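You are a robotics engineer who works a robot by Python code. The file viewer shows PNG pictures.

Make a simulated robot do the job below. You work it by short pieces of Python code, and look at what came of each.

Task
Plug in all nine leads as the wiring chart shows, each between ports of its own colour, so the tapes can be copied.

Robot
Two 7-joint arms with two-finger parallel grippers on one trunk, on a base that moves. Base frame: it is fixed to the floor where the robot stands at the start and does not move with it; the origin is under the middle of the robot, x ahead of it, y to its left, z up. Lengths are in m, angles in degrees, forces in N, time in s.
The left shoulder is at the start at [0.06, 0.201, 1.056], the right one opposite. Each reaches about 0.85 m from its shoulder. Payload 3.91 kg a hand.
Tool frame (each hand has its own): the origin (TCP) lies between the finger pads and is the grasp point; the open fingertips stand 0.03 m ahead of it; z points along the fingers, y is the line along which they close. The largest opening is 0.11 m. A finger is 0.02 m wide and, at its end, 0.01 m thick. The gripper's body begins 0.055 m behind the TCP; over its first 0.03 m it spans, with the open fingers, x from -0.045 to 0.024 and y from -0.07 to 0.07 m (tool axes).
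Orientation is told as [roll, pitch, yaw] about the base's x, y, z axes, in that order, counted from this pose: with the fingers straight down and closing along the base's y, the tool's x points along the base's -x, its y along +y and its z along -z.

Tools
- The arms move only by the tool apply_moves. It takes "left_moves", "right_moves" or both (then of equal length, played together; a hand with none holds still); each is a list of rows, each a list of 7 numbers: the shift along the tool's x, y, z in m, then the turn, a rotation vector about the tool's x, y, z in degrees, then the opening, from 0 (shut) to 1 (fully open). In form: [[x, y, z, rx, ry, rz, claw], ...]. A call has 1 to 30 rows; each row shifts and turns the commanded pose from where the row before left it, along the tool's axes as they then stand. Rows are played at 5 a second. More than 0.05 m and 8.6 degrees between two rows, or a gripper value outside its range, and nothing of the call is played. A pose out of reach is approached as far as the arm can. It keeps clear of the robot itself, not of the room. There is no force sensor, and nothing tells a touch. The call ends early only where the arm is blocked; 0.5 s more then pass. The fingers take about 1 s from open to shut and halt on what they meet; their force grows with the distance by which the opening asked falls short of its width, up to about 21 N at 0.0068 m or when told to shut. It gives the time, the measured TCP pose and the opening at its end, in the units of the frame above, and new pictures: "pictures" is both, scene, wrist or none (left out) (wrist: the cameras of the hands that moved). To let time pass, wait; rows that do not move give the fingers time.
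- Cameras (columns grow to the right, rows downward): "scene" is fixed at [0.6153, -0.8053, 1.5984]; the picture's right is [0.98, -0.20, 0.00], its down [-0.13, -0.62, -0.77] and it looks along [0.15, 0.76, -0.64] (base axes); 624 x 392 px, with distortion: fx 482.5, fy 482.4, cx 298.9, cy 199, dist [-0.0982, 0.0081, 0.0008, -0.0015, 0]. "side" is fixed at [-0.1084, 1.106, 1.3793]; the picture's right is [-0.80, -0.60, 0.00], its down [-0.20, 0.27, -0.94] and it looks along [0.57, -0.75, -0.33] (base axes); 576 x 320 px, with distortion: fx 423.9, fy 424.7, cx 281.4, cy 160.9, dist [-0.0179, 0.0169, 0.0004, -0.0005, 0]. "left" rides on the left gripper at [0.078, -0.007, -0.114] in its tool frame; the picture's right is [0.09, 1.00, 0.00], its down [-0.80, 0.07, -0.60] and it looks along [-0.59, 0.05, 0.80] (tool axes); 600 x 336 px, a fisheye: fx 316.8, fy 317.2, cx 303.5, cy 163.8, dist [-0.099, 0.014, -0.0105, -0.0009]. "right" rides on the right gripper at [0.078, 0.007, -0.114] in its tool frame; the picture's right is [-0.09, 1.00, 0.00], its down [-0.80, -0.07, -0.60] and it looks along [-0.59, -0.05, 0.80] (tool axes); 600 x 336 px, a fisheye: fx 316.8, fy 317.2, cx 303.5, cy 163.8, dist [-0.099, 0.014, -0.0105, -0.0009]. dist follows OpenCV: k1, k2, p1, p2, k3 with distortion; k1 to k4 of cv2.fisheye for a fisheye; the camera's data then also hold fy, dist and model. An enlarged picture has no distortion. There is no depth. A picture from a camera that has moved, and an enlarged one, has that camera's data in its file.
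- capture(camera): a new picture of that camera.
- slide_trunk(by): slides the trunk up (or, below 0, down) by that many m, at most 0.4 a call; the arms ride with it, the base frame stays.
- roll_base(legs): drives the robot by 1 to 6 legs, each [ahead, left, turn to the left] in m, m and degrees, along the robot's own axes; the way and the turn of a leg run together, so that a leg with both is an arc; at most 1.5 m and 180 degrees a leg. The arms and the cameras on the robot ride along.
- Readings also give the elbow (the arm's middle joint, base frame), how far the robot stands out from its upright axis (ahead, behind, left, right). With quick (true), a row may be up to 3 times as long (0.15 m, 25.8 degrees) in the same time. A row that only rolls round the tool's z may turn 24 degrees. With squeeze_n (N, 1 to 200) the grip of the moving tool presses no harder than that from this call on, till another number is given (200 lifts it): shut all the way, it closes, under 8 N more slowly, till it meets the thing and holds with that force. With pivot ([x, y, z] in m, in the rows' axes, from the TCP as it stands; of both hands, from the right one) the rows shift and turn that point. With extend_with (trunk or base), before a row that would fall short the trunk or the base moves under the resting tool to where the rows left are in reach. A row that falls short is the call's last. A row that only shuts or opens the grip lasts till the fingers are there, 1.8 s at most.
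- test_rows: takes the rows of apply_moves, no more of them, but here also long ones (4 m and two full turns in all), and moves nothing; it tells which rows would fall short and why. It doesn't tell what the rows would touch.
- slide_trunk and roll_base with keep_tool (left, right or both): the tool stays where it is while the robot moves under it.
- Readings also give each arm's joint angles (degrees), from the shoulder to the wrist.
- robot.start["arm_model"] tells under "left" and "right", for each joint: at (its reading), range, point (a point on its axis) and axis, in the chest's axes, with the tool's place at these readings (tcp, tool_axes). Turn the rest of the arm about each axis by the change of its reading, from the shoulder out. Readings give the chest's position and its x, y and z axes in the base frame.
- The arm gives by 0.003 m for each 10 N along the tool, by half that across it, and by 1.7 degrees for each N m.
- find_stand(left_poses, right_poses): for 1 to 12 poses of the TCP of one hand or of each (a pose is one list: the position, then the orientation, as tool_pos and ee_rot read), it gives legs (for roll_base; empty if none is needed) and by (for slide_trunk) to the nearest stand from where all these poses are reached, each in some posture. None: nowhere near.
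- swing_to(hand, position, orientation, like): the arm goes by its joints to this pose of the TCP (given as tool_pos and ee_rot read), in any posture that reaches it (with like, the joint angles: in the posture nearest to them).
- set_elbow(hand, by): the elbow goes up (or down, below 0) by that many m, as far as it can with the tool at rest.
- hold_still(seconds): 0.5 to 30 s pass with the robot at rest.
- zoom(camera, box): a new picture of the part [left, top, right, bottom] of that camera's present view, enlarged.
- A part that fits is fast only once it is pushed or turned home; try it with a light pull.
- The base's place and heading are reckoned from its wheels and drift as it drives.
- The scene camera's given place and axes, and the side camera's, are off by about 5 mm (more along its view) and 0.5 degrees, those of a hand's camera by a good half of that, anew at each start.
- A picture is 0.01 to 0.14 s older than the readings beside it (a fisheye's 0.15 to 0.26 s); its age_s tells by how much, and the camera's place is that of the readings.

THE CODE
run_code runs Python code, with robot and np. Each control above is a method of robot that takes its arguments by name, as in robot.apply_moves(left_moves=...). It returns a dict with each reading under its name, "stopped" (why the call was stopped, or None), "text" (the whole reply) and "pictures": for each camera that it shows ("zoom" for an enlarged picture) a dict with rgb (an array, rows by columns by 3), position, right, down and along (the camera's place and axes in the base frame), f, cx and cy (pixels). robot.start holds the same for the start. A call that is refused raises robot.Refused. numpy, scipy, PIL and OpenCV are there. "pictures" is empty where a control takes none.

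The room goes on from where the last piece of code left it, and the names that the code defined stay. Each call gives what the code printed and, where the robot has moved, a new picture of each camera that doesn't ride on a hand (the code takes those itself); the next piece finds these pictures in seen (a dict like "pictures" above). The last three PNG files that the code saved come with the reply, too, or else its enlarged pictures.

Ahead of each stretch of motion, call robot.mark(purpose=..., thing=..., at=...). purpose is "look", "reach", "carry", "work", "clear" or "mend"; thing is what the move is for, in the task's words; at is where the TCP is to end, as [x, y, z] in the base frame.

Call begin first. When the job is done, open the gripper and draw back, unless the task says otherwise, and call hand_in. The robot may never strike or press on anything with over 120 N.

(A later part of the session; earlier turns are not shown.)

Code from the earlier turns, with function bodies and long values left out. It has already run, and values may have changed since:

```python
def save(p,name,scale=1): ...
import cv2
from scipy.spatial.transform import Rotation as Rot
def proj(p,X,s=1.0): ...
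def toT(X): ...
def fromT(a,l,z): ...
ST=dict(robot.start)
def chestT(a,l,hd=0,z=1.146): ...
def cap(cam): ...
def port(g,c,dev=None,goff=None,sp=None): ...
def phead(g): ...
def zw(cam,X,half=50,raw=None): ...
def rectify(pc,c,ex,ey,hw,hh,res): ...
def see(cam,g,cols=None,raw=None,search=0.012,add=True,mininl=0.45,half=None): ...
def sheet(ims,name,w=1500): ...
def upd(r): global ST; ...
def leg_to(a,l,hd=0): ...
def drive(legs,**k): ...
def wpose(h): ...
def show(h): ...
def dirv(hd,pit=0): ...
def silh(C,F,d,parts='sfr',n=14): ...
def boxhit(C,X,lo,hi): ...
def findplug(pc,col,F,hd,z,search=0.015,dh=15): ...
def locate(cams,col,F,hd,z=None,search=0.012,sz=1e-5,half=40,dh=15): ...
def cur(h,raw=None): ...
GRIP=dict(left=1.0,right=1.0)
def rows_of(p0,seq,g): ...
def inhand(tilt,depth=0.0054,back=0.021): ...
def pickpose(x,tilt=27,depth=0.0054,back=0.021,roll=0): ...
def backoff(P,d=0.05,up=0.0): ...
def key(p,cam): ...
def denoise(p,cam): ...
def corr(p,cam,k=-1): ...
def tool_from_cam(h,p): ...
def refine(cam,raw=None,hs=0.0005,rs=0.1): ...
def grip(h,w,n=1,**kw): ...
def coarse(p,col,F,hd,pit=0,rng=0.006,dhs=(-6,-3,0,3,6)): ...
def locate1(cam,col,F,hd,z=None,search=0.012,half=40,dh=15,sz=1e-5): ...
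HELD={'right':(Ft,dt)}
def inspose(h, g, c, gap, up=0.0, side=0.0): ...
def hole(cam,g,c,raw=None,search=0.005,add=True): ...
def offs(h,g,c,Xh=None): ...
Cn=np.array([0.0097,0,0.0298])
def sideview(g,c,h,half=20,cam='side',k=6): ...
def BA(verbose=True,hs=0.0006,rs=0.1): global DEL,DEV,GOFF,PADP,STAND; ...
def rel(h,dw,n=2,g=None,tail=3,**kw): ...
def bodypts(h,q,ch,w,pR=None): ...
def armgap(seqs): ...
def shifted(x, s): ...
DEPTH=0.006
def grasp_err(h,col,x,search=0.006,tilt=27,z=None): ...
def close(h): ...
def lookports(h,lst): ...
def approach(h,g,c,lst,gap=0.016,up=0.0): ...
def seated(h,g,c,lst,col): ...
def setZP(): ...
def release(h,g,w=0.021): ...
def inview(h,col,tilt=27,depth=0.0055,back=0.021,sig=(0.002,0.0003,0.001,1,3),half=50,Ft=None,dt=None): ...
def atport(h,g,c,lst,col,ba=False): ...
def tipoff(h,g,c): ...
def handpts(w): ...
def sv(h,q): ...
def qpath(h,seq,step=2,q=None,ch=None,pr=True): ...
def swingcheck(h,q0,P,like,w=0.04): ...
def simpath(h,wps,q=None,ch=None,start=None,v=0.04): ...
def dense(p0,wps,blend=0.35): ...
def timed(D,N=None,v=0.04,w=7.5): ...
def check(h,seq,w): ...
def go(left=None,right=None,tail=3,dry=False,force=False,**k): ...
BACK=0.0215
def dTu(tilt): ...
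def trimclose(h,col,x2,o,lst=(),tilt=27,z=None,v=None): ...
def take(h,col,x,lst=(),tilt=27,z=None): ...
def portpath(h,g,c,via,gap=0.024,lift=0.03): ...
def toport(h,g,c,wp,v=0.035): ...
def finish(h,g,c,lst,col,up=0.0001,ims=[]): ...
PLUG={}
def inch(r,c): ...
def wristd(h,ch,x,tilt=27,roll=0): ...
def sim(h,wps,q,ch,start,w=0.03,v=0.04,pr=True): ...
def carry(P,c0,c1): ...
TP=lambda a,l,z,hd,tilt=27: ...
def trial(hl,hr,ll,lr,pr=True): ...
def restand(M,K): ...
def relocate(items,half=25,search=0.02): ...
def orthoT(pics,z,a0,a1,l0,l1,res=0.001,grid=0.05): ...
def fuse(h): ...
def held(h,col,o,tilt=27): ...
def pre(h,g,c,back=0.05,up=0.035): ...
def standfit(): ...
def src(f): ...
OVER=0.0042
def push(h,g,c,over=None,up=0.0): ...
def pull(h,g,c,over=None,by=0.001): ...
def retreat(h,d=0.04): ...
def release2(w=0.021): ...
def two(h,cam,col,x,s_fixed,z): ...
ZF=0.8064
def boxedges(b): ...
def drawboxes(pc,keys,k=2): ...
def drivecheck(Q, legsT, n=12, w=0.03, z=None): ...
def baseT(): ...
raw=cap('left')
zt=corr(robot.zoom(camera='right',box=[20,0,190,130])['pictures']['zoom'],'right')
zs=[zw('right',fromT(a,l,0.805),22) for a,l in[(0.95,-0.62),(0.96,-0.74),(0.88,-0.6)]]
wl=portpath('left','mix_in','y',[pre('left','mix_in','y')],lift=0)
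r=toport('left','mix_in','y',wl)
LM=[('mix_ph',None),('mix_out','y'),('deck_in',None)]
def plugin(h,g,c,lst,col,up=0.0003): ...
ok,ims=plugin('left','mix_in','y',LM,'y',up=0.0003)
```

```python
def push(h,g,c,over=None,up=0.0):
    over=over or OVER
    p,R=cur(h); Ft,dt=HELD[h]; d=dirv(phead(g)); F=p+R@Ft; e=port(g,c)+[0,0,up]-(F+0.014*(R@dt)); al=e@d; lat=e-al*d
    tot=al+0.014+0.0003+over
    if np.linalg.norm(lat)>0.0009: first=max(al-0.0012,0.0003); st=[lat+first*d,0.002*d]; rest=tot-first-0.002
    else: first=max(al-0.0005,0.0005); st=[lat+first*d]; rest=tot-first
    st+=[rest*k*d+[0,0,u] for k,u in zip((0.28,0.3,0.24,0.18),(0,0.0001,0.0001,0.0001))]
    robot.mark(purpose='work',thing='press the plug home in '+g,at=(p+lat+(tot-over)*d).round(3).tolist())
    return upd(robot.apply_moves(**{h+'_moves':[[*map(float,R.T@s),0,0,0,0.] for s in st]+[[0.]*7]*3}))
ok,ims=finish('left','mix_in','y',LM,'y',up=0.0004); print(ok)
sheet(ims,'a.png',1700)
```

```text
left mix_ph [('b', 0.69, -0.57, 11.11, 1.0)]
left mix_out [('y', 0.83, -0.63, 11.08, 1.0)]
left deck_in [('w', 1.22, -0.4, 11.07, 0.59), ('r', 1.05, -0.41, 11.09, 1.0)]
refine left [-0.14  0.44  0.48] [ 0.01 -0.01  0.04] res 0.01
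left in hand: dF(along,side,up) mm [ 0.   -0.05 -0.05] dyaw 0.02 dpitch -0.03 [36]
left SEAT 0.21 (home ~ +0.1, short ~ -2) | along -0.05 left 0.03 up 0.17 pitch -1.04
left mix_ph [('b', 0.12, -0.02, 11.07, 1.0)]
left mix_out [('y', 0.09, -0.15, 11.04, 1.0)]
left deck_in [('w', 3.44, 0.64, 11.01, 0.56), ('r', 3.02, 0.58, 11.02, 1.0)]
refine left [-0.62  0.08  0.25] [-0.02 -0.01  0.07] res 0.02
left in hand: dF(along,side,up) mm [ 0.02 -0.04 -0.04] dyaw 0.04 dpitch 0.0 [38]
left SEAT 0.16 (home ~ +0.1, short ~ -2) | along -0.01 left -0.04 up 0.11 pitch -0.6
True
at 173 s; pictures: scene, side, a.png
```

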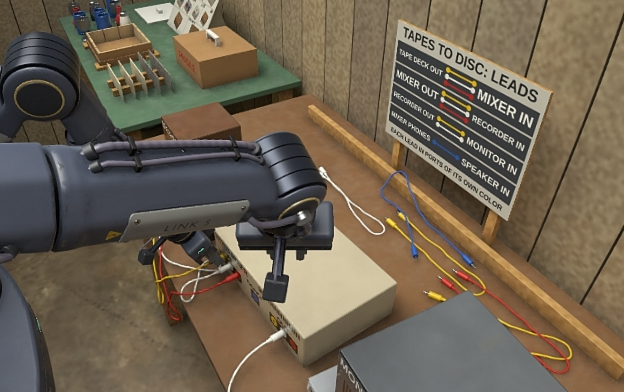

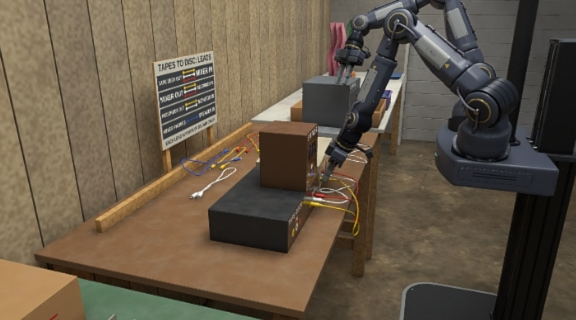

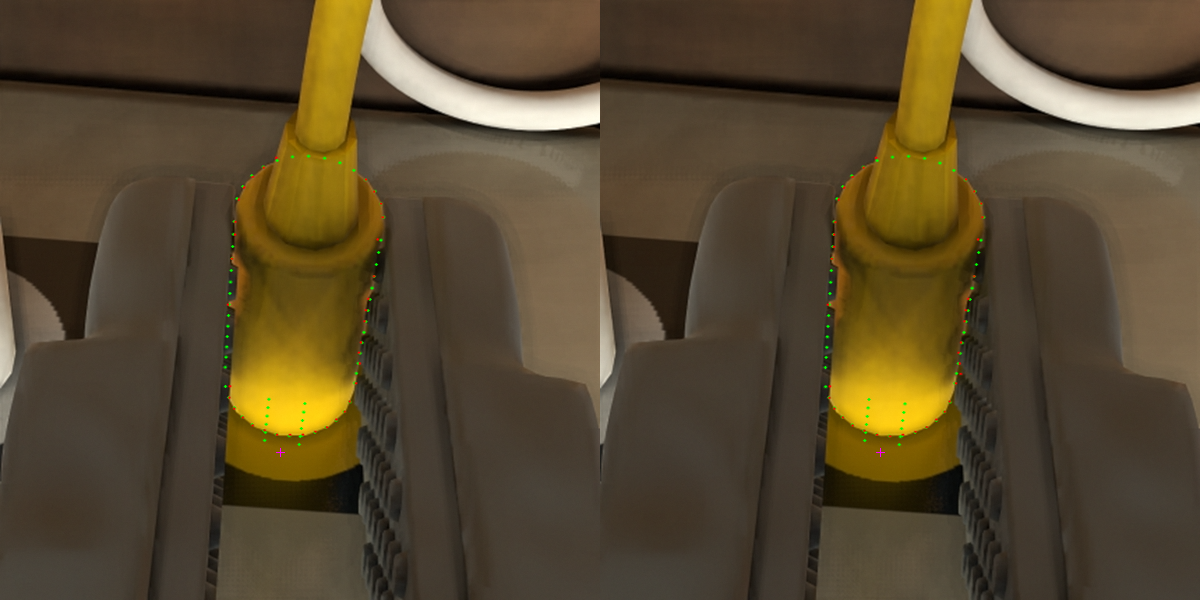

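```python
FAR=(0.365,-0.375,0)
wl=[retreat('left'),TP(0.48,-0.265,0.99,-15,27),TP(0.53,-0.31,1.08,-70,27)]
seqs=go(left=wl,gl=0.024,dry=True,v=0.04); armgap(seqs); qL=qpath('left',seqs['left'],3); qR=np.array(ST['right_joint angles'])
drivecheck(dict(right=qR,left=qL),[baseT(),FAR])
c0=chestT(*baseT(),1.143); c1=chestT(*FAR,1.143)
SL=carry(wl[-1],c0,c1); SR=carry(cur('right'),c0,c1); print(toT(SL[0]),toT(SR[0]))
PB=pickpose(PLUG['Bn'],27,DEPTH,BACK); PR=pickpose(PLUG['R2f'],27,DEPTH,BACK)
qL1,_=sim('left',[backoff(PB,0.1),backoff(PB,0.035),PB],qL,c1,SL); qR1,_=sim('right',[backoff(PR,0.1),backoff(PR,0.035),PR],qR,c1,SR)
def gapq(qL,qR,ch):
    A=bodypts('left',qL,ch,0.05);B=bodypts('right',qR,ch,0.05); return round(float((np.linalg.norm(A[0][:,None]-B[0][None],axis=2)-A[1][:,None]-B[1][None]).min()),3)
print('gap',gapq(qL1,qR1,c1))
liftB=[(PB[0]+[0,0,0.04],PB[1]),TP(0.95,-0.35,1.02,-95,33),TP(0.96,-0.29,1.25,-45,60),TP(0.97,-0.27,1.52,0,95)]
qL2,EL=sim('left',liftB,qL1,c1,PB)
liftR=[(PR[0]+[0,0,0.04],PR[1]),TP(0.98,-0.62,1.03,75,35),TP(1.0,-0.78,1.17,30,55),TP(1.02,-0.86,1.33,0,80),TP(1.0,-0.80,1.52,0,95),TP(0.97,-0.48,1.52,0,95)]
for i in range(2,7): qR2,ER=sim('right',liftR[:i],qR1,c1,PR)
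print('gap',gapq(qL2,qR2,c1))
```

```text
left rows 14 ik 0.0001 q [17, 39, 39, 91, -27, 48, -41] arm 0.071 mix hand 0.021 mix
every row is in reach
arm gap 0.191
0 [-34, 63, -37, 109, -27, -8, 48] 0.0 sv 0.063
3 [-34, 43, -30, 117, -38, 1, 39] 0.0 sv 0.046
6 [-8, 31, 2, 114, -41, 16, 15] 0.0001 sv 0.042
9 [11, 33, 26, 104, -32, 31, -17] 0.0 sv 0.068
12 [16, 39, 38, 93, -28, 46, -39] 0.0 sv 0.094
13 [17, 39, 39, 91, -27, 48, -41] 0.0 sv 0.095
{'rightarm': (0.098, 'mon'), 'righthand': (0.107, 'mon'), 'leftarm': (0.077, 'spk'), 'lefthand': (0.088, 'spk')}
[ 0.8975 -0.3003  1.08  ] [ 0.9056 -0.5465  1.1395]
left q [3, 91, 39, 44, -39, 67, -95] err 0.0 minsv 0.061 endsv 0.061 dq 3.6 N 12 arm 0.025 spk hand 0.026 table
right q [11, 79, 3, 44, 1, 66, -115] err 0.0 minsv 0.059 endsv 0.06 dq 4.5 N 11 arm 0.037 mon hand 0.026 table
gap 0.086
left q [-80, 35, -82, 78, -44, 2, 58] err 0.0 minsv 0.016 endsv 0.043 dq 17.4 N 23 arm 0.027 spk hand 0.033 table
right q [16, 49, 4, 64, 14, 63, -96] err 0.0 minsv 0.061 endsv 0.081 dq 2.4 N 8 arm 0.04 mon hand 0.032 table
right q [31, 32, 6, 68, 36, 48, -82] err 0.0 minsv 0.061 endsv 0.073 dq 2.6 N 15 arm 0.04 mon hand 0.032 table
right q [36, 22, 15, 70, 59, 20, -87] err 0.0 minsv 0.033 endsv 0.033 dq 2.7 N 20 arm 0.04 mon hand 0.033 table
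right q [20, 14, 10, 60, 47, 17, -67] err 0.0 minsv 0.028 endsv 0.028 dq 3.4 N 25 arm 0.04 mon hand 0.033 table
right q [-81, 38, -86, 78, 39, 2, -21] err 0.0 minsv 0.013 endsv 0.05 dq 13.8 N 32 arm 0.04 mon hand 0.033 table
gap 0.086
at 173 s; pictures: scene, side
```

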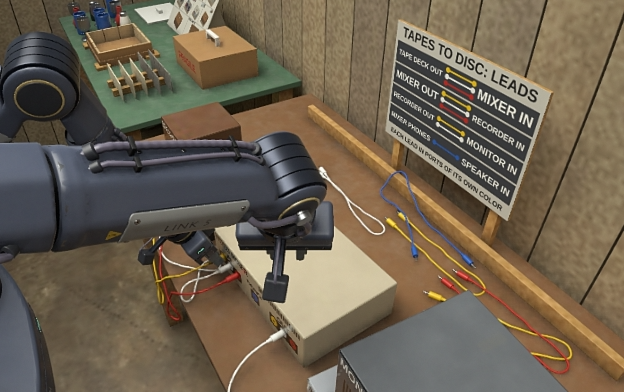

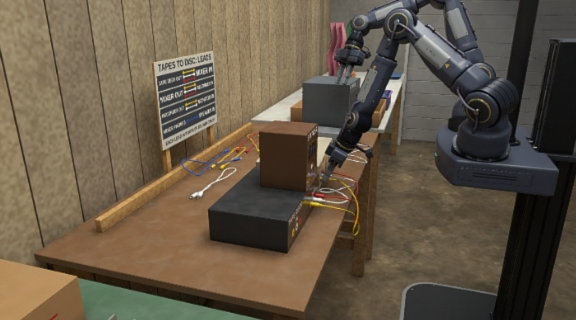

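```python
for a,tl in[(0.98,70),(1.02,70),(1.02,80),(1.02,60)]:
    print('--',a,tl)
    liftB=[(PB[0]+[0,0,0.04],PB[1]),TP(0.95,-0.35,1.02,-95,30),TP(a-0.02,-0.29,1.25,-45,45),TP(a,-0.26,1.53,0,tl)]
    qL2,EL=sim('left',liftB,qL1,c1,PB)
    liftR=[(PR[0]+[0,0,0.04],PR[1]),TP(0.98,-0.62,1.03,75,32),TP(1.0,-0.78,1.17,30,45),TP(1.02,-0.86,1.33,0,tl-10),TP(1.02,-0.80,1.53,0,tl),TP(a,-0.49,1.53,0,tl)]
    qR2,ER=sim('right',liftR,qR1,c1,PR); print('gap',gapq(qL2,qR2,c1))
```

```text
-- 0.98 70
left q [-23, 24, 19, 50, -61, 57, 32] err 0.0 minsv 0.061 endsv 0.065 dq 4.3 N 22 arm 0.027 spk hand 0.033 table
right q [-51, 26, -34, 50, -27, 48, 21] err 0.0 minsv 0.044 endsv 0.058 dq 4.5 N 31 arm 0.04 mon hand 0.033 table
gap 0.111
-- 1.02 70
left q [-25, 32, 15, 37, -56, 57, 26] err 0.0 minsv 0.053 endsv 0.053 dq 4.2 N 22 arm 0.027 spk hand 0.033 table
right q [-44, 34, -34, 37, -17, 50, 15] err 0.0 minsv 0.042 endsv 0.051 dq 4.5 N 31 arm 0.04 mon hand 0.033 table
gap 0.111
-- 1.02 80
left q [-25, 26, 9, 52, -64, 41, 39] err 0.0 minsv 0.056 endsv 0.056 dq 4.8 N 22 arm 0.027 spk hand 0.033 table
right q [-51, 30, -43, 52, -23, 32, 22] err 0.0 minsv 0.049 endsv 0.055 dq 4.0 N 32 arm 0.04 mon hand 0.033 table
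gap 0.111
-- 1.02 60
left q [-30, 47, 16, 4, -53, 78, 10] err 0.0 minsv 0.007 endsv 0.007 dq 10.1 N 22 arm 0.027 spk hand 0.033 table
right q [-32, 47, -33, 3, -5, 78, 8] err 0.109 minsv 0.005 endsv 0.005 dq 12.4 N 31 arm 0.04 mon hand 0.033 table
gap 0.111
at 173 s; pictures: none, as the robot has not moved
```

```python
release('left','mix_in')
robot.mark(purpose='reach',thing='blue lead and red lead at the back',at=backoff(PB,0.035)[0].round(3).tolist())
r=go(left=wl,gl=0.026,v=0.04,tail=0); print(r['stopped'])
r=drive([leg_to(0.36,-0.375,0)]); print(r['stopped'])
upd(robot.hold_still(seconds=0.5)); show('left');show('right')
sheet([cap('left')['rgb'],cap('right')['rgb']],'a.png',1200)
```

```text
left width 0.0212
left rows 14 ik 0.0001 q [17, 39, 39, 91, -27, 49, -41] arm 0.072 mix hand 0.02 mix
left err mm [ 0.3  1.4 -0.2] deg [-0.11  0.14  0.15]
left T [ 0.5307 -0.3087  1.0798] rpy [ -0.2 -27.  -51.2] w 0.025 q [16.4, 39.0, 38.7, 91.8, -27.3, 48.3, -40.8] chest z 1.142 t 177.8
None
base [ 0.3596 -0.3791  0.    ] -0.86 t 185.3
None
left T [ 0.8889 -0.3114  1.0801] rpy [ -0.1 -27.1 -51.8] w 0.025 q [16.3, 39.0, 38.6, 91.9, -27.3, 48.1, -40.7] chest z 1.1418 t 185.8
right T [ 0.8934 -0.557   1.1393] rpy [  0.2 -26.9  77.6] w 0.024 q [-6.2, 24.9, -5.1, 88.0, 6.6, 54.1, -63.8] chest z 1.1418 t 185.8
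at 186 s; pictures: scene, side, a.png
```

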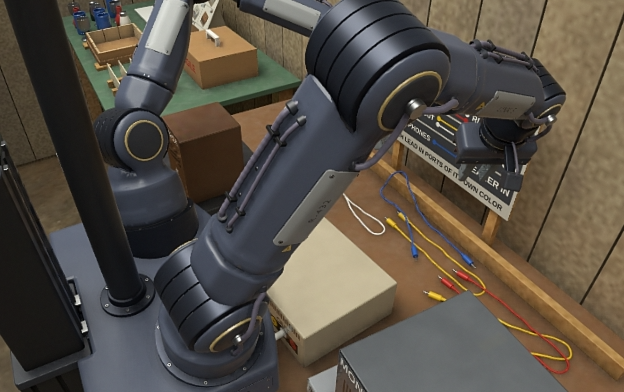

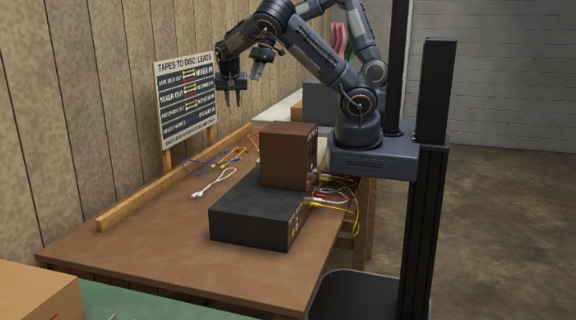

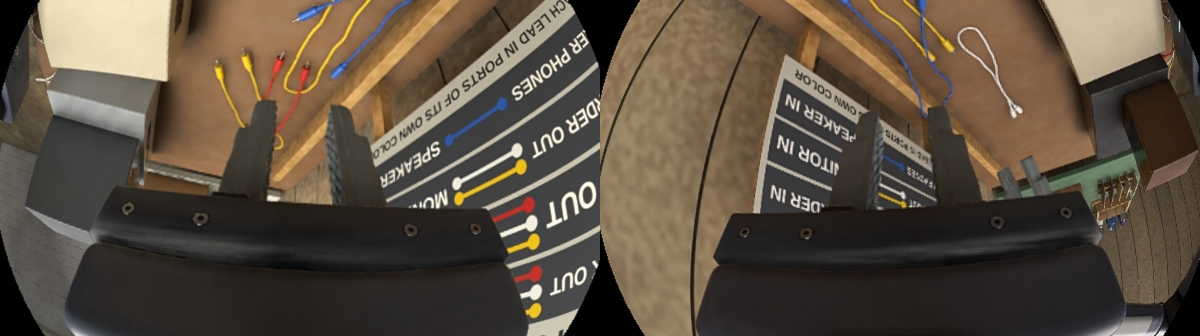

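```python
fuse('left');fuse('right')
ims=relocate([('left','Bn'),('left','Bf'),('left','R2f'),('left','R2n'),('left','Y3f'),('right','Y2n')],half=18,search=0.014)
sheet(ims,'a.png',1800)
```

```text
fuse left [-0.8  -0.12  0.06] [0.04 0.03 0.06]
fuse right [-0.6  -0.23  0.57] [-0.01  0.02 -0.03]
left b front T [ 0.9292 -0.4361  0.8071] head -120.7 [50]
left b front T [ 1.0222 -0.5197  0.8071] head -95.2 [51]
left r front T [ 0.9767 -0.5234  0.8071] head 104.1 [48]
left r front T [ 0.9337 -0.5206  0.8071] head 96.1 [48]
left y front T [ 0.8816 -0.535   0.8071] head 119.8 [46]
right y front T [ 0.9514 -0.3077  0.8071] head 91.9 [52]
stand [ 0.0034 -0.0039 -0.0054] res mm [ 0.1  0.2 -0.1  0.5  0.1 -0.2 -0.2  0.4 -0.1  0.1  0.3 -1.3]
base [ 0.3611 -0.3773  0.    ] -0.86
at 186 s; pictures: a.png
```

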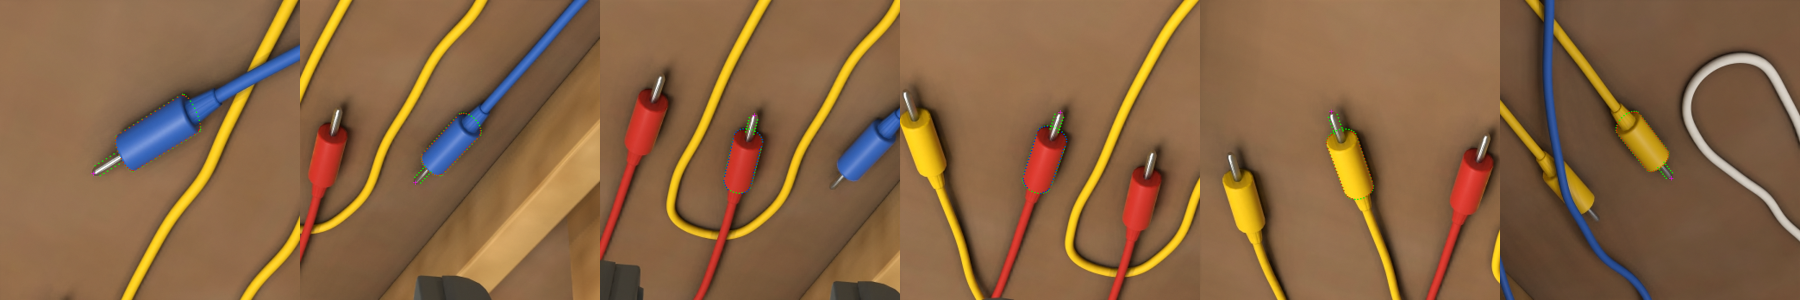

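```python
PB=pickpose(PLUG['Bn'],27,DEPTH,BACK); PR=pickpose(PLUG['R2f'],27,DEPTH,BACK)
wl=[backoff(PB,0.06,0.06),backoff(PB,0.012,0.022)]; wr=[backoff(PR,0.06,0.06),backoff(PR,0.02,0.014)]
seqs=go(left=wl,right=wr,gl=0.021,gr=0.021,dry=True,v=0.04); armgap(seqs); qpath('left',seqs['left'],3); qpath('right',seqs['right'],3)
```

```text
left rows 11 ik 0.0 q [5, 86, 40, 47, -38, 69, -93] arm 0.035 spk hand 0.054 chart
right rows 11 ik 0.0 q [9, 76, 4, 42, 1, 69, -114] arm 0.041 mon hand 0.047 rail
every row is in reach
arm gap 0.097
0 [16, 41, 39, 90, -28, 49, -43] 0.0 sv 0.095
3 [14, 57, 41, 76, -31, 58, -63] 0.0 sv 0.089
6 [8, 73, 42, 56, -35, 72, -85] 0.0 sv 0.074
9 [5, 85, 41, 47, -38, 70, -93] 0.0 sv 0.065
10 [5, 86, 40, 47, -38, 69, -93] 0.0 sv 0.064
0 [-5, 27, -4, 86, 7, 55, -67] 0.0 sv 0.098
3 [4, 43, 1, 73, 7, 60, -89] 0.0 sv 0.089
6 [8, 62, 4, 52, 3, 73, -108] 0.0 sv 0.07
9 [9, 75, 4, 43, 1, 70, -114] 0.0 sv 0.06
10 [9, 76, 4, 42, 1, 69, -114] 0.0 sv 0.059
at 186 s; pictures: scene, side
```

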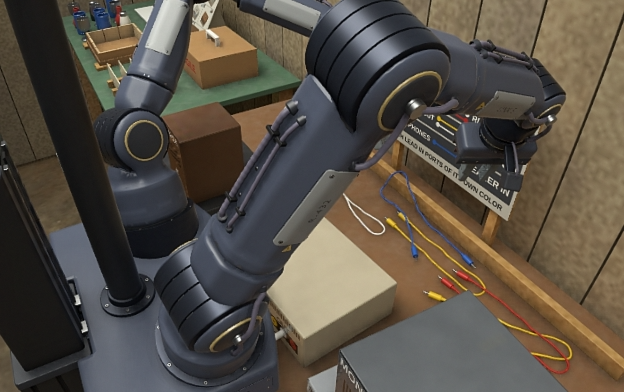

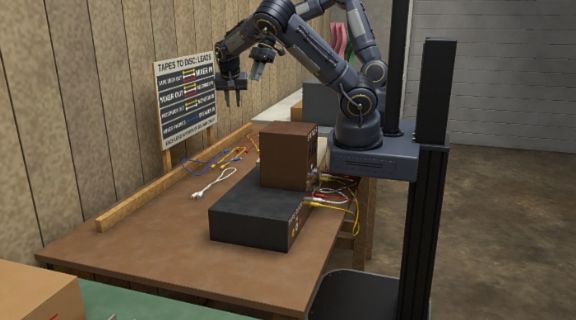

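```python
robot.mark(purpose='reach',thing='blue lead and red lead at the back',at=wr[-1][0].round(3).tolist())
r=go(left=wl,right=wr,gl=0.021,gr=0.021,v=0.04); print(r['stopped'])
fuse('left');fuse('right')
xb,v1,_=locate1('left','b',PLUG['Bn'][:3],PLUG['Bn'][3],z=ZF,half=55,search=0.006,dh=6)
xr,v2,_=locate1('right','r',PLUG['R2f'][:3],PLUG['R2f'][3],z=ZF,half=55,search=0.006,dh=6)
def plugortho(h,x,z=0.8025,hw=0.035):
    d=dirv(x[3]); y=dirv(x[3]+90); c=np.r_[x[:2],z]-0.0215*d; V=corr(zw(h,c,80),h); res=0.000125
    im,us,vs=rectify(V,c,-y,-d,hw,hw,res); n=im.shape[0]//2
    for k in range(-3,4):
        im[::4,n+int(k*0.01/res)]=(0,255,255); im[n+int(k*0.01/res),::4]=(0,255,255)
    return im
sheet([v1,v2,plugortho('left',xb),plugortho('right',xr)],'a.png',1200)
```

```text
left rows 11 ik 0.0 q [5, 86, 40, 47, -38, 69, -93] arm 0.035 spk hand 0.054 chart
right rows 11 ik 0.0 q [9, 76, 4, 42, 1, 69, -114] arm 0.041 mon hand 0.047 rail
left err mm [ 1.7  0.6 -2.1] deg [-0.    0.    0.12]
left T [ 0.9486 -0.407   0.8619] rpy [   0.   -27.  -101.9] w 0.0211 q [4.6, 85.5, 38.5, 47.8, -36.9, 68.2, -93.6] chest z 1.1419 t 188.7
right err mm [0.6 1.9 0.3] deg [-0.23  0.17 -0.36]
right T [ 0.9889 -0.554   0.8635] rpy [  0.3 -26.9 123.7] w 0.022 q [9.6, 75.9, 5.1, 43.4, -0.2, 68.7, -112.9] chest z 1.1419 t 188.7
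None
fuse left [ 0.34  0.16 -0.64] [-0.04  0.01  0.04]
fuse right [-0.66  0.32  0.38] [-0.1  -0.01 -0.06]
left b front T [ 0.9313 -0.4336  0.8064] head -121.1 [42]
right r front T [ 0.9795 -0.5226  0.8064] head 103.6 [43]
at 189 s; pictures: scene, side, a.png
```

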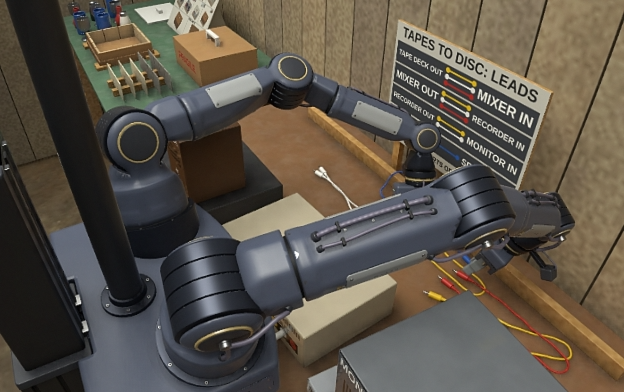

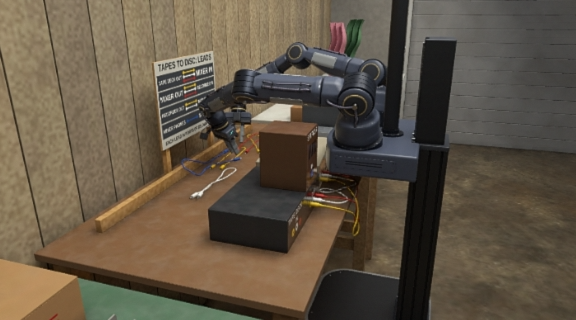

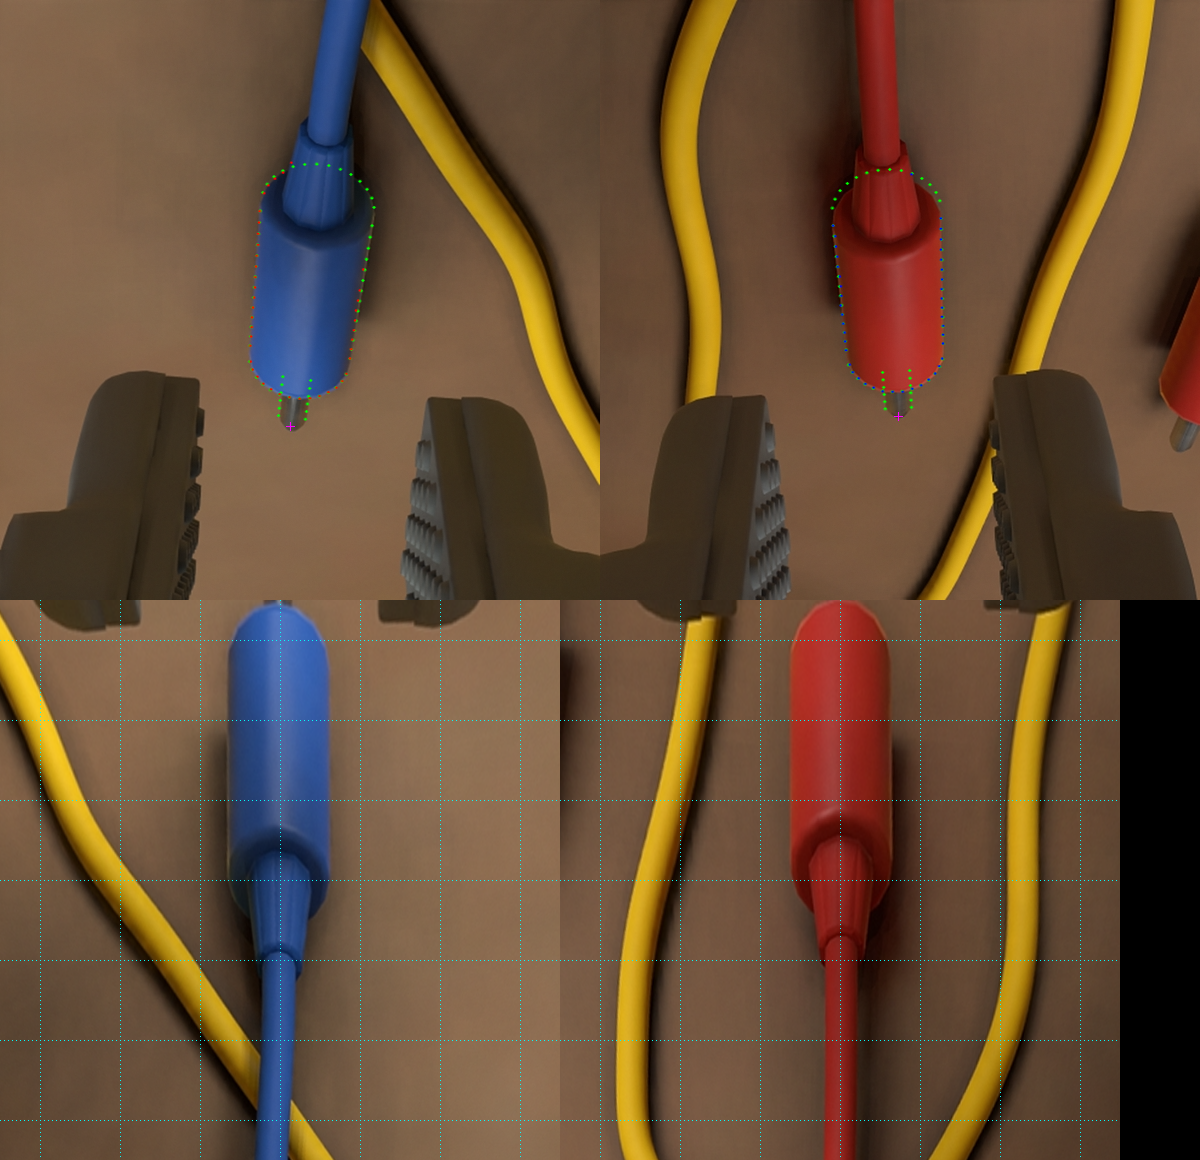

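```python
xb_,v1,_=locate1('left','b',xb[:3],xb[3],z=ZF,half=55,search=0.003,dh=3,sz=0.002)
xr_,v2,_=locate1('right','r',xr[:3],xr[3],z=ZF,half=55,search=0.003,dh=3,sz=0.002)
print(Cn)
```

```text
left b front T [ 0.9307 -0.4349  0.8054] head -120.7 [46]
right r front T [ 0.9786 -0.5191  0.8039] head 103.6 [51]
[0.0097 0.     0.0298]
at 189 s; pictures: 1524_zoom.png, 1526_zoom.png
```

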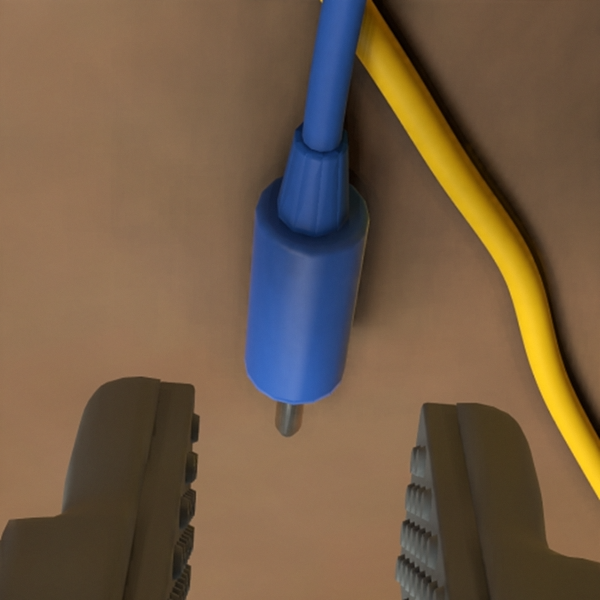

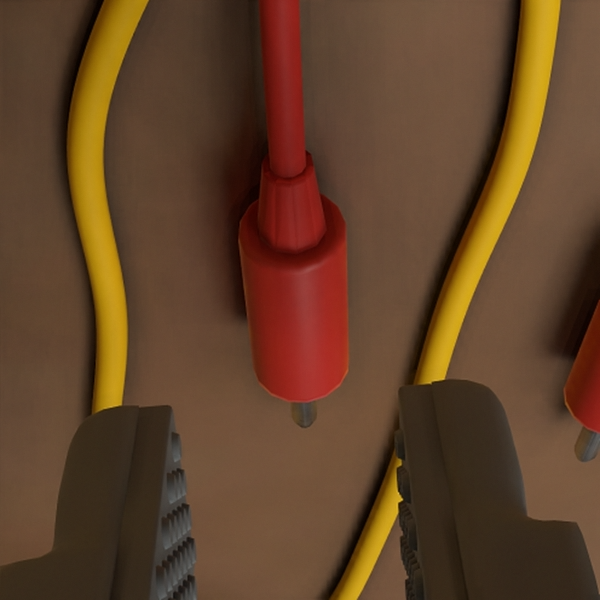

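```python
ZB,ZR=0.8059,0.8053
xb,_,_=locate1('left','b',xb[:3],xb[3],z=ZB,half=55,search=0.003,dh=3); xr,_,_=locate1('right','r',xr[:3],xr[3],z=ZR,half=55,search=0.003,dh=3)
PB=pickpose(shifted(xb,-0.002),27,DEPTH,BACK); PR=pickpose(shifted(xr,0.0005),27,DEPTH,BACK)
robot.mark(purpose='reach',thing='blue lead and red lead at the back',at=PR[0].round(3).tolist())
r=go(left=[(PB[0]+[0,0,0.014]+0.002*dirv(xb[3]),PB[1]),PB],right=[(PR[0]+[0,0,0.014]-0.003*dirv(xr[3]),PR[1]),PR],v=0.012); print(r['stopped'])
fuse('left');fuse('right')
xb2,ob,v1=grasp_err('left','b',xb,z=ZB); xr2,or_,v2=grasp_err('right','r',xr,z=ZR)
sheet([v1,v2],'a.png',1300)
```

```text
left b front T [ 0.931  -0.4343  0.8059] head -120.9 [43]
right r front T [ 0.9791 -0.5211  0.8053] head 103.6 [46]
left rows 5 ik 0.0001 q [5, 89, 38, 46, -38, 66, -95] arm 0.028 spk hand 0.026 table
right rows 5 ik 0.0001 q [10, 79, 5, 43, 0, 65, -112] arm 0.031 mon hand 0.025 table
STOPPED: stopped in row 7 (right hand): the arm was blocked; the commanded pose is now the measured one | time_s: 191.4
left_tool_pos: [1.0186, -0.0832, 0.8397]
left_ee_rot: [-0.1, -26.8, -102.0]
left_grip_width: 0.0211
left_joint angles: [5.1, 87.8, 38.7, 47.7, -38.3, 66.8, -94.1]
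left_elbow: [0.7669, 0.1015, 1.144]
right_tool_pos: [1.1035, -0.1997, 0.8423]
right_ee_rot: [-0.2, -27.4, 122.9]
right_grip_width: 0.022
right_joint angles: [10.3, 77.1, 5.5, 45.3, 0.0, 65.1, -112.6]
right_elbow: [0.9108, -0.3926, 1.1928]
left joints allow a turn about the tool's z of: [80.0, -290.0]
right joints allow a turn about the tool's z of: [300.0, -70.0]
trunk travel left (down, up): [-0.586, 0.004]
robot x, y,
left err mm [-1.8  0.1  8.8] deg [ 0.21  0.04 -0.02]
left T [ 0.9411 -0.41    0.8397] rpy [  -0.1  -26.8 -102.3] w 0.0211 q [5.1, 87.8, 38.7, 47.7, -38.3, 66.8, -94.1] chest z 1.1417 t 191.4
right err mm [-0.7 -1.1 12. ] deg [0.43 0.06 0.34]
right T [ 0.9838 -0.5477  0.8423] rpy [ -0.2 -27.4 122.6] w 0.022 q [10.3, 77.1, 5.5, 45.3, 0.0, 65.1, -112.6] chest z 1.1417 t 191.4
stopped in row 7 (right hand): the arm was blocked; the commanded pose is now the measured one
fuse left [-0.22  0.12 -0.28] [0.08 0.03 0.07]
fuse right [ 0.21  0.53 -0.13] [ 0.05 -0.01 -0.11]
left b front T [ 0.9303 -0.4349  0.8059] head -120.7 [46]
left back,side,depth mm [21.91  3.43 -3.23]
right r front T [ 0.978  -0.5193  0.8053] head 103.7 [51]
right back,side,depth mm [24.18 -1.93 -6.28]
at 191 s; pictures: scene, side, a.png
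```

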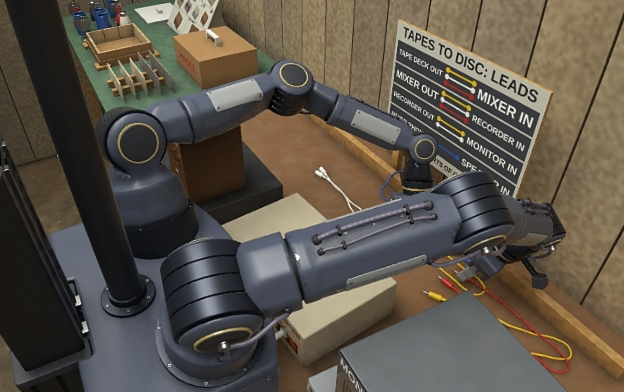

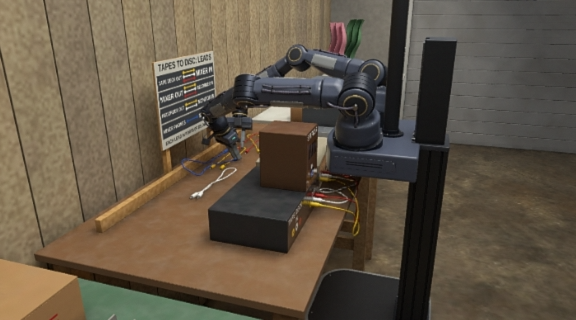

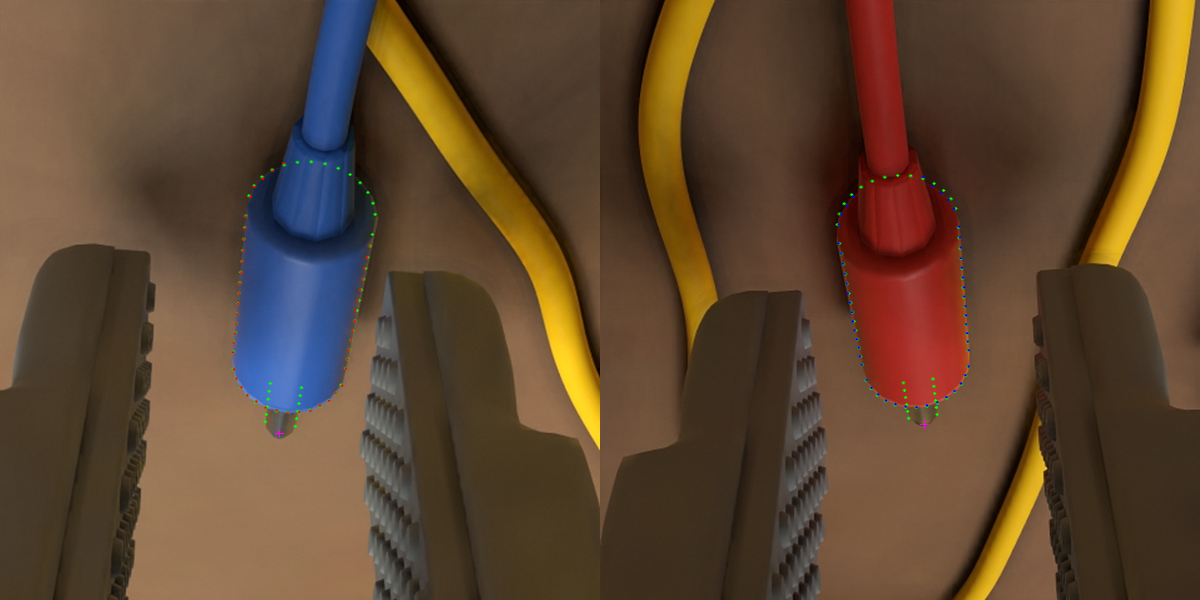

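```python
print(r['text'])
z1=robot.zoom(camera='scene',box=[400,160,600,300])['pictures']['zoom']; z2=robot.zoom(camera='side',box=[170,50,400,180])['pictures']['zoom']; z3=robot.zoom(camera='scene',box=[150,200,480,392])['pictures']['zoom']
sheet([z1['rgb'],z2['rgb'],z3['rgb'],cap('right')['rgb'],cap('left')['rgb']],'a.png',1300)
```

```text
time_s: 191.4
left_tool_pos: [1.0186, -0.0832, 0.8397]
left_ee_rot: [-0.1, -26.8, -102.0]
left_grip_width: 0.0211
left_joint angles: [5.1, 87.8, 38.7, 47.7, -38.3, 66.8, -94.1]
left_elbow: [0.7669, 0.1015, 1.144]
right_tool_pos: [1.1035, -0.1997, 0.8423]
right_ee_rot: [-0.2, -27.4, 122.9]
right_grip_width: 0.022
right_joint angles: [10.3, 77.1, 5.5, 45.3, 0.0, 65.1, -112.6]
right_elbow: [0.9108, -0.3926, 1.1928]
left joints allow a turn about the tool's z of: [80.0, -290.0]
right joints allow a turn about the tool's z of: [300.0, -70.0]
trunk travel left (down, up): [-0.586, 0.004]
robot x, y, heading: [0.4591, -0.2398, 18.0]
stands out: [0.697, 0.287, 0.316, 0.352]
chest position: [0.462, -0.2407, 1.1417]
chest axes: [[0.9514, 0.3079, -0.0025], [-0.3079, 0.9514, 0.0003], [0.0025, 0.0005, 1.0]]
stopped in row 7 (right hand): the arm was blocked; the commanded pose is now the measured one
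at 191 s; pictures: a.png
```

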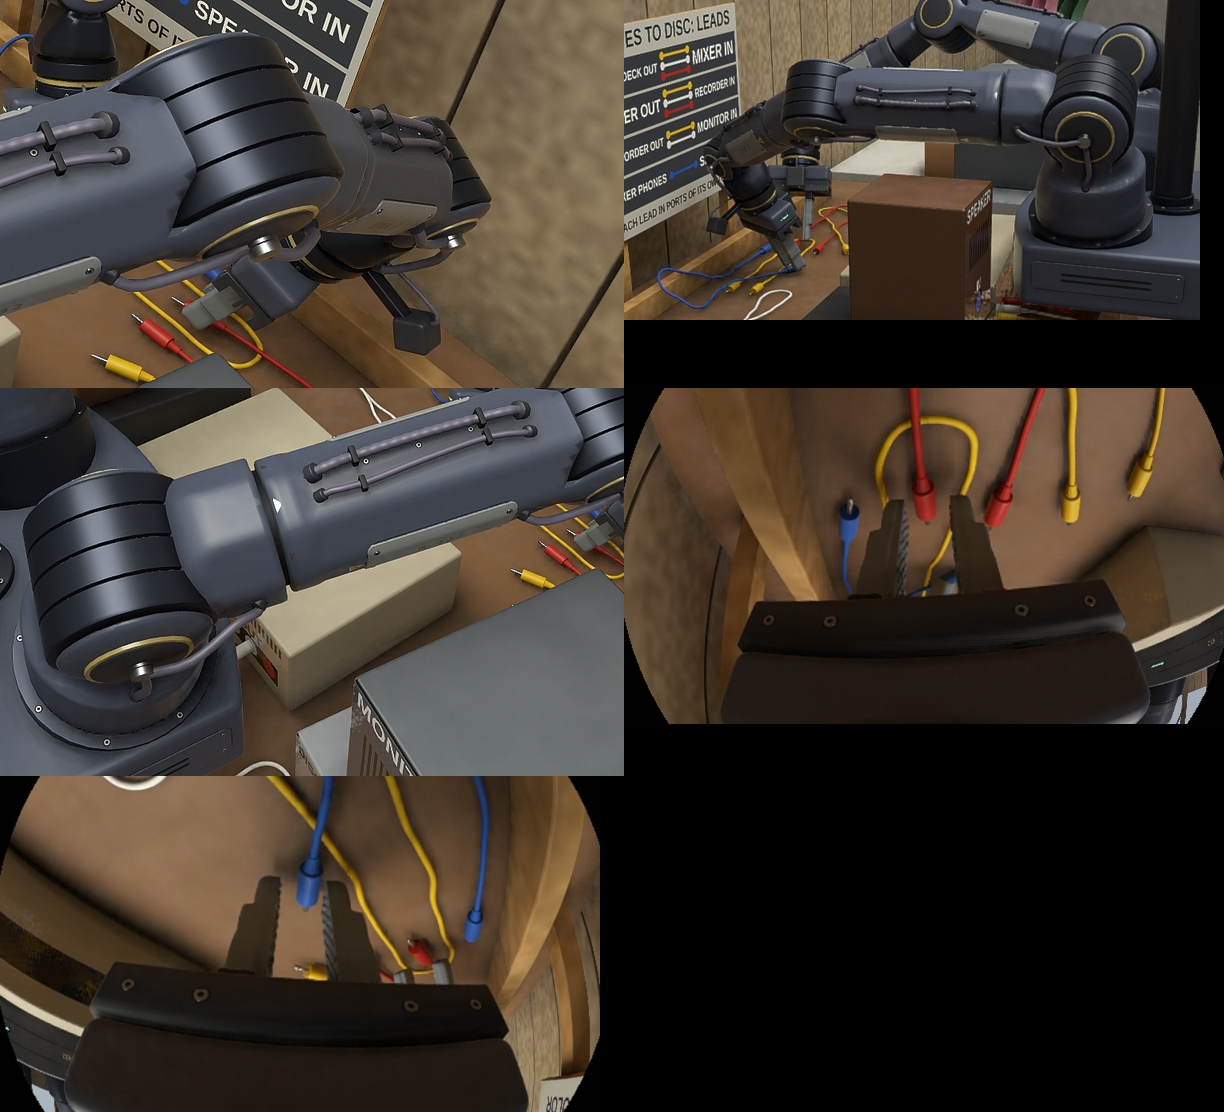

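```python
dT,uT=dTu(27)
def trimrows(o,depth,side,g,n=4,back=BACK):
    b=(o[0]-back)*dT+(o[2]-depth)*uT+np.array([0,o[1]-side,0]); lat=np.array([0,b[1],0]); rest=b-lat
    ks={4:(0.3,0.35,0.22,0.13),2:(0.6,0.4),1:(1,)}[n]
    return [[*map(float,rest*k+(lat if i==0 else 0)),0,0,0,g] for i,k in enumerate(ks)]+[[0.]*6+[g]]*3
robot.mark(purpose='mend',thing='blue lead and red lead at the back',at=PR[0].round(3).tolist())
r=upd(robot.apply_moves(left_moves=trimrows(ob,0.0052,0.0022,GRIP['left']),right_moves=trimrows(or_,0.0048,-0.0003,GRIP['right']))); print(r['stopped'])
fuse('left');fuse('right'); show('left');show('right')
xb2,ob,v1=grasp_err('left','b',xb,z=ZB); xr2,or_,v2=grasp_err('right','r',xr,z=ZR)
sheet([v1,v2],'a.png',1300)
```

```text
None
fuse left [ 0.16  0.1  -0.38] [0.06 0.01 0.04]
fuse right [ 0.07  0.63 -0.28] [ 0.01  0.03 -0.05]
left T [ 0.9421 -0.4118  0.8318] rpy [  -0.2  -27.  -102.4] w 0.0204 q [4.8, 89.2, 38.6, 46.0, -38.3, 66.9, -94.9] chest z 1.1417 t 192.8
right T [ 0.9863 -0.546   0.8317] rpy [ -0.3 -27.4 122.7] w 0.0216 q [10.4, 78.7, 5.5, 44.0, 0.0, 64.8, -112.8] chest z 1.1417 t 192.8
left b front T [ 0.9296 -0.4357  0.8059] head -120.8 [46]
left back,side,depth mm [21.77  1.94  4.53]
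right r front T [ 0.9797 -0.5211  0.8053] head 103.8 [50]
right back,side,depth mm [21.22 -0.04  4.14]
at 193 s; pictures: scene, side, a.png
```

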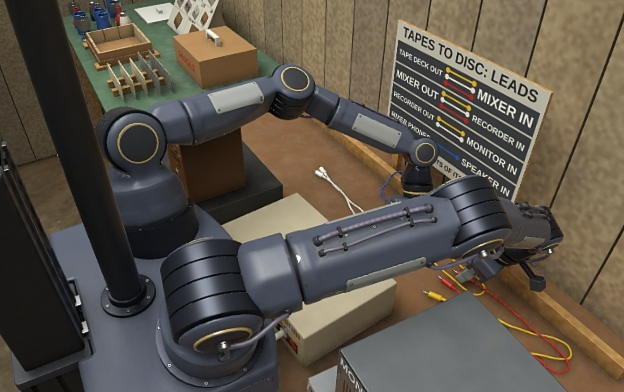

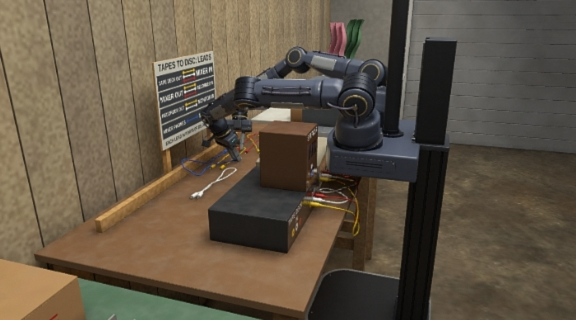

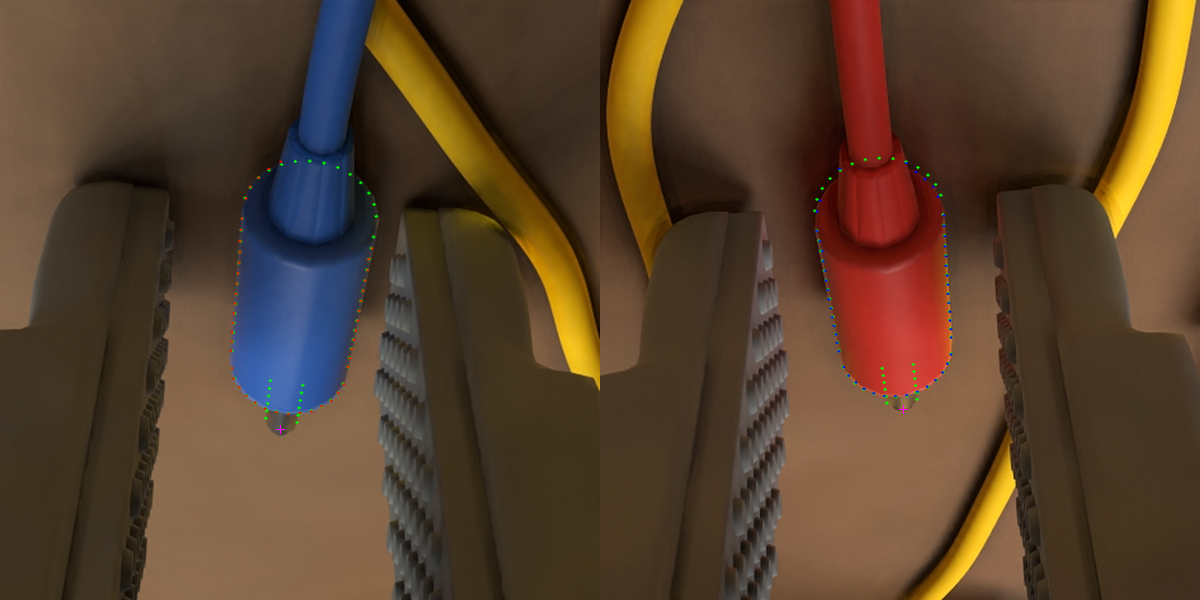

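```python
robot.mark(purpose='reach',thing='blue lead and red lead at the back',at=PR[0].round(3).tolist())
bl=-0.0008*uT+np.array([0,0.0008,0]); br=-0.001*uT
r=upd(robot.apply_moves(left_moves=[[*map(float,bl),0,0,0,GRIP['left']]]+[[0.]*7]*3,right_moves=[[*map(float,br),0,0,0,GRIP['right']]]+[[0.]*7]*3)); GRIP['left']=GRIP['right']=0.
print(r['stopped'],ST['left_grip_width'],ST['right_grip_width']); show('left');show('right')
v1=held('left','b',ob+[0,0,0.0008]); v2=held('right','r',or_+[0,0,0.001])
sheet([v1,v2],'a.png',1300)
```

```text
STOPPED: stopped in row 2 (right hand): the arm was blocked; the commanded pose is now the measured one | time_s: 196.9
left_tool_pos: [1.0194, -0.0832, 0.843]
left_ee_rot: [-0.3, -27.0, -102.1]
left_grip_width: 0.0114
left_joint angles: [4.8, 87.7, 38.6, 47.2, -37.9, 67.3, -94.3]
left_elbow: [0.7656, 0.1028, 1.1465]
right_tool_pos: [1.1033, -0.1992, 0.8495]
right_ee_rot: [-0.3, -27.4, 123.0]
right_grip_width: 0.0111
right_joint angles: [10.1, 76.4, 5.7, 45.8, -0.1, 65.3, -112.3]
right_elbow: [0.9126, -0.3931, 1.1981]
left joints allow a turn about the tool's z of: [80.0, -290.0]
right joints allow a turn about the tool's z of: [300.0, -70.0]
trunk travel left (down, up): [-0.586, 0.004]
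robot x, 
stopped in row 2 (right hand): the arm was blocked; the commanded pose is now the measured one 0.0114 0.0111
left T [ 0.9419 -0.4103  0.843 ] rpy [  -0.3  -27.  -102.4] w 0.0114 q [4.8, 87.7, 38.6, 47.2, -37.9, 67.3, -94.3] chest z 1.1417 t 196.9
right T [ 0.9838 -0.5471  0.8495] rpy [ -0.3 -27.4 122.7] w 0.0111 q [10.1, 76.4, 5.7, 45.8, -0.1, 65.3, -112.3] chest z 1.1417 t 196.9
left in hand: dF(along,side,up) mm [-0.76 -0.19 -0.09] dyaw -0.03 dpitch -0.1 [26]
held back,depth 21.0 5.2
right in hand: dF(along,side,up) mm [ 1.96 -0.23 -0.25] dyaw -0.4 dpitch -0.57 [48]
held back,depth 23.2 4.9
at 197 s; pictures: scene, side, a.png
```

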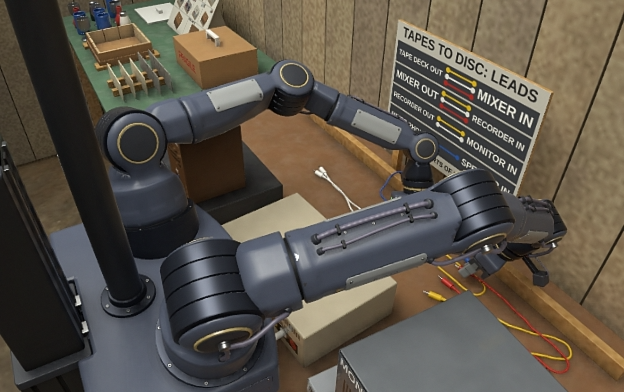

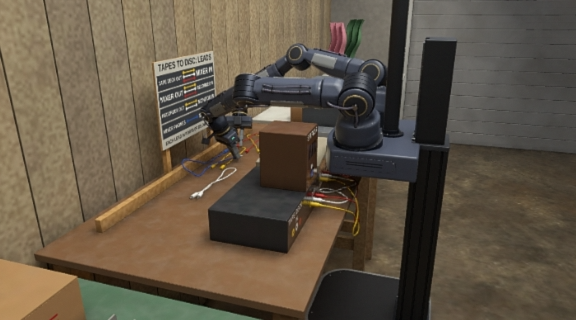

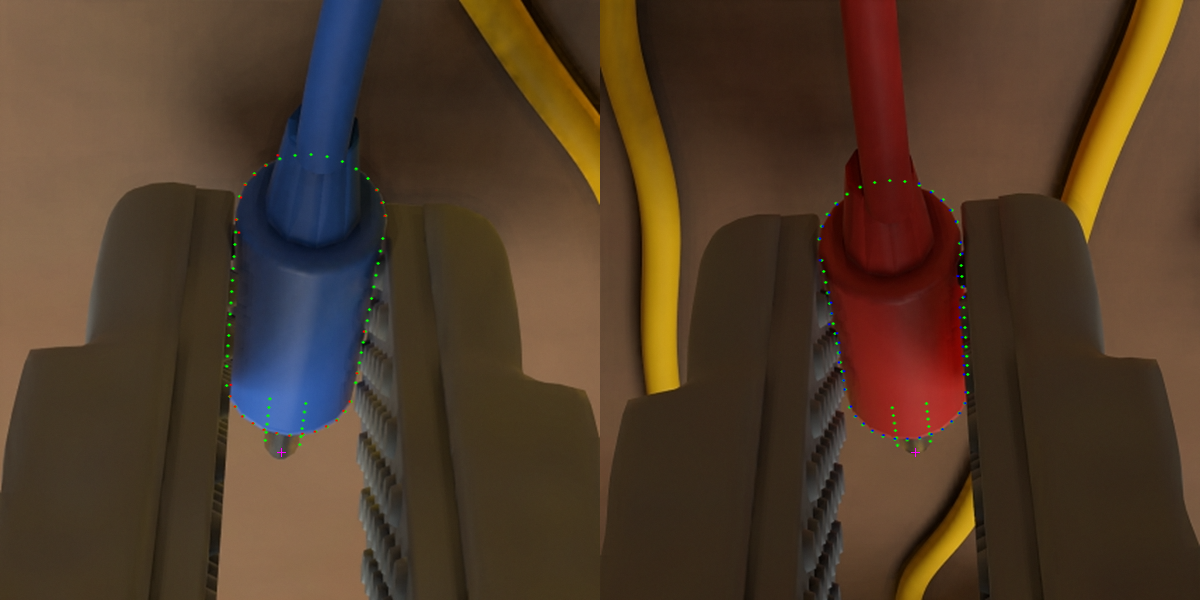

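```python
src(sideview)
def handview(h,cam,half=20):
    p,R=cur(h); Ft,dt=HELD[h]; V=corr(zw(cam,p+R@(Ft-0.012*dt),half),cam); k=2; im=cv2.resize(V['rgb'],None,fx=k,fy=k,interpolation=cv2.INTER_CUBIC); raw=im.copy()
    def pts(P,c):
        for u,v in proj(V,P): cv2.circle(im,(int((u+.5)*k),int((v+.5)*k)),1,c,-1)
    P,T,K=silh(V['position'],p+R@Ft,R@dt); pts(P,(0,255,0))
    for sg in(1,-1):
        for y in(0.0061,):
            C=np.array([[0.0097,sg*y,0.0],[0.0097,sg*y,0.0298],[-0.0097,sg*y,0.0298],[-0.0097,sg*y,0.0]])
            for i in range(3): pts(np.linspace(C[i],C[i+1],14)@R.T+p,(0,255,255))
    return raw,im
a,b=handview('right','scene'); sheet([a,b],'a.png',1300)
```

```text
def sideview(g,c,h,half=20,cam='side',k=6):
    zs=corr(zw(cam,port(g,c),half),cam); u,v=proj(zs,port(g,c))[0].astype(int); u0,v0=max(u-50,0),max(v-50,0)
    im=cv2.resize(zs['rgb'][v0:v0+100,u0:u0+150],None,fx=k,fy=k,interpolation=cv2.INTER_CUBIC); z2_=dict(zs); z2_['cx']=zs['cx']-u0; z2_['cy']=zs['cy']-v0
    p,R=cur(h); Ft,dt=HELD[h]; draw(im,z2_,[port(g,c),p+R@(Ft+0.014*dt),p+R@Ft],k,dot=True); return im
at 197 s; pictures: a.png
```

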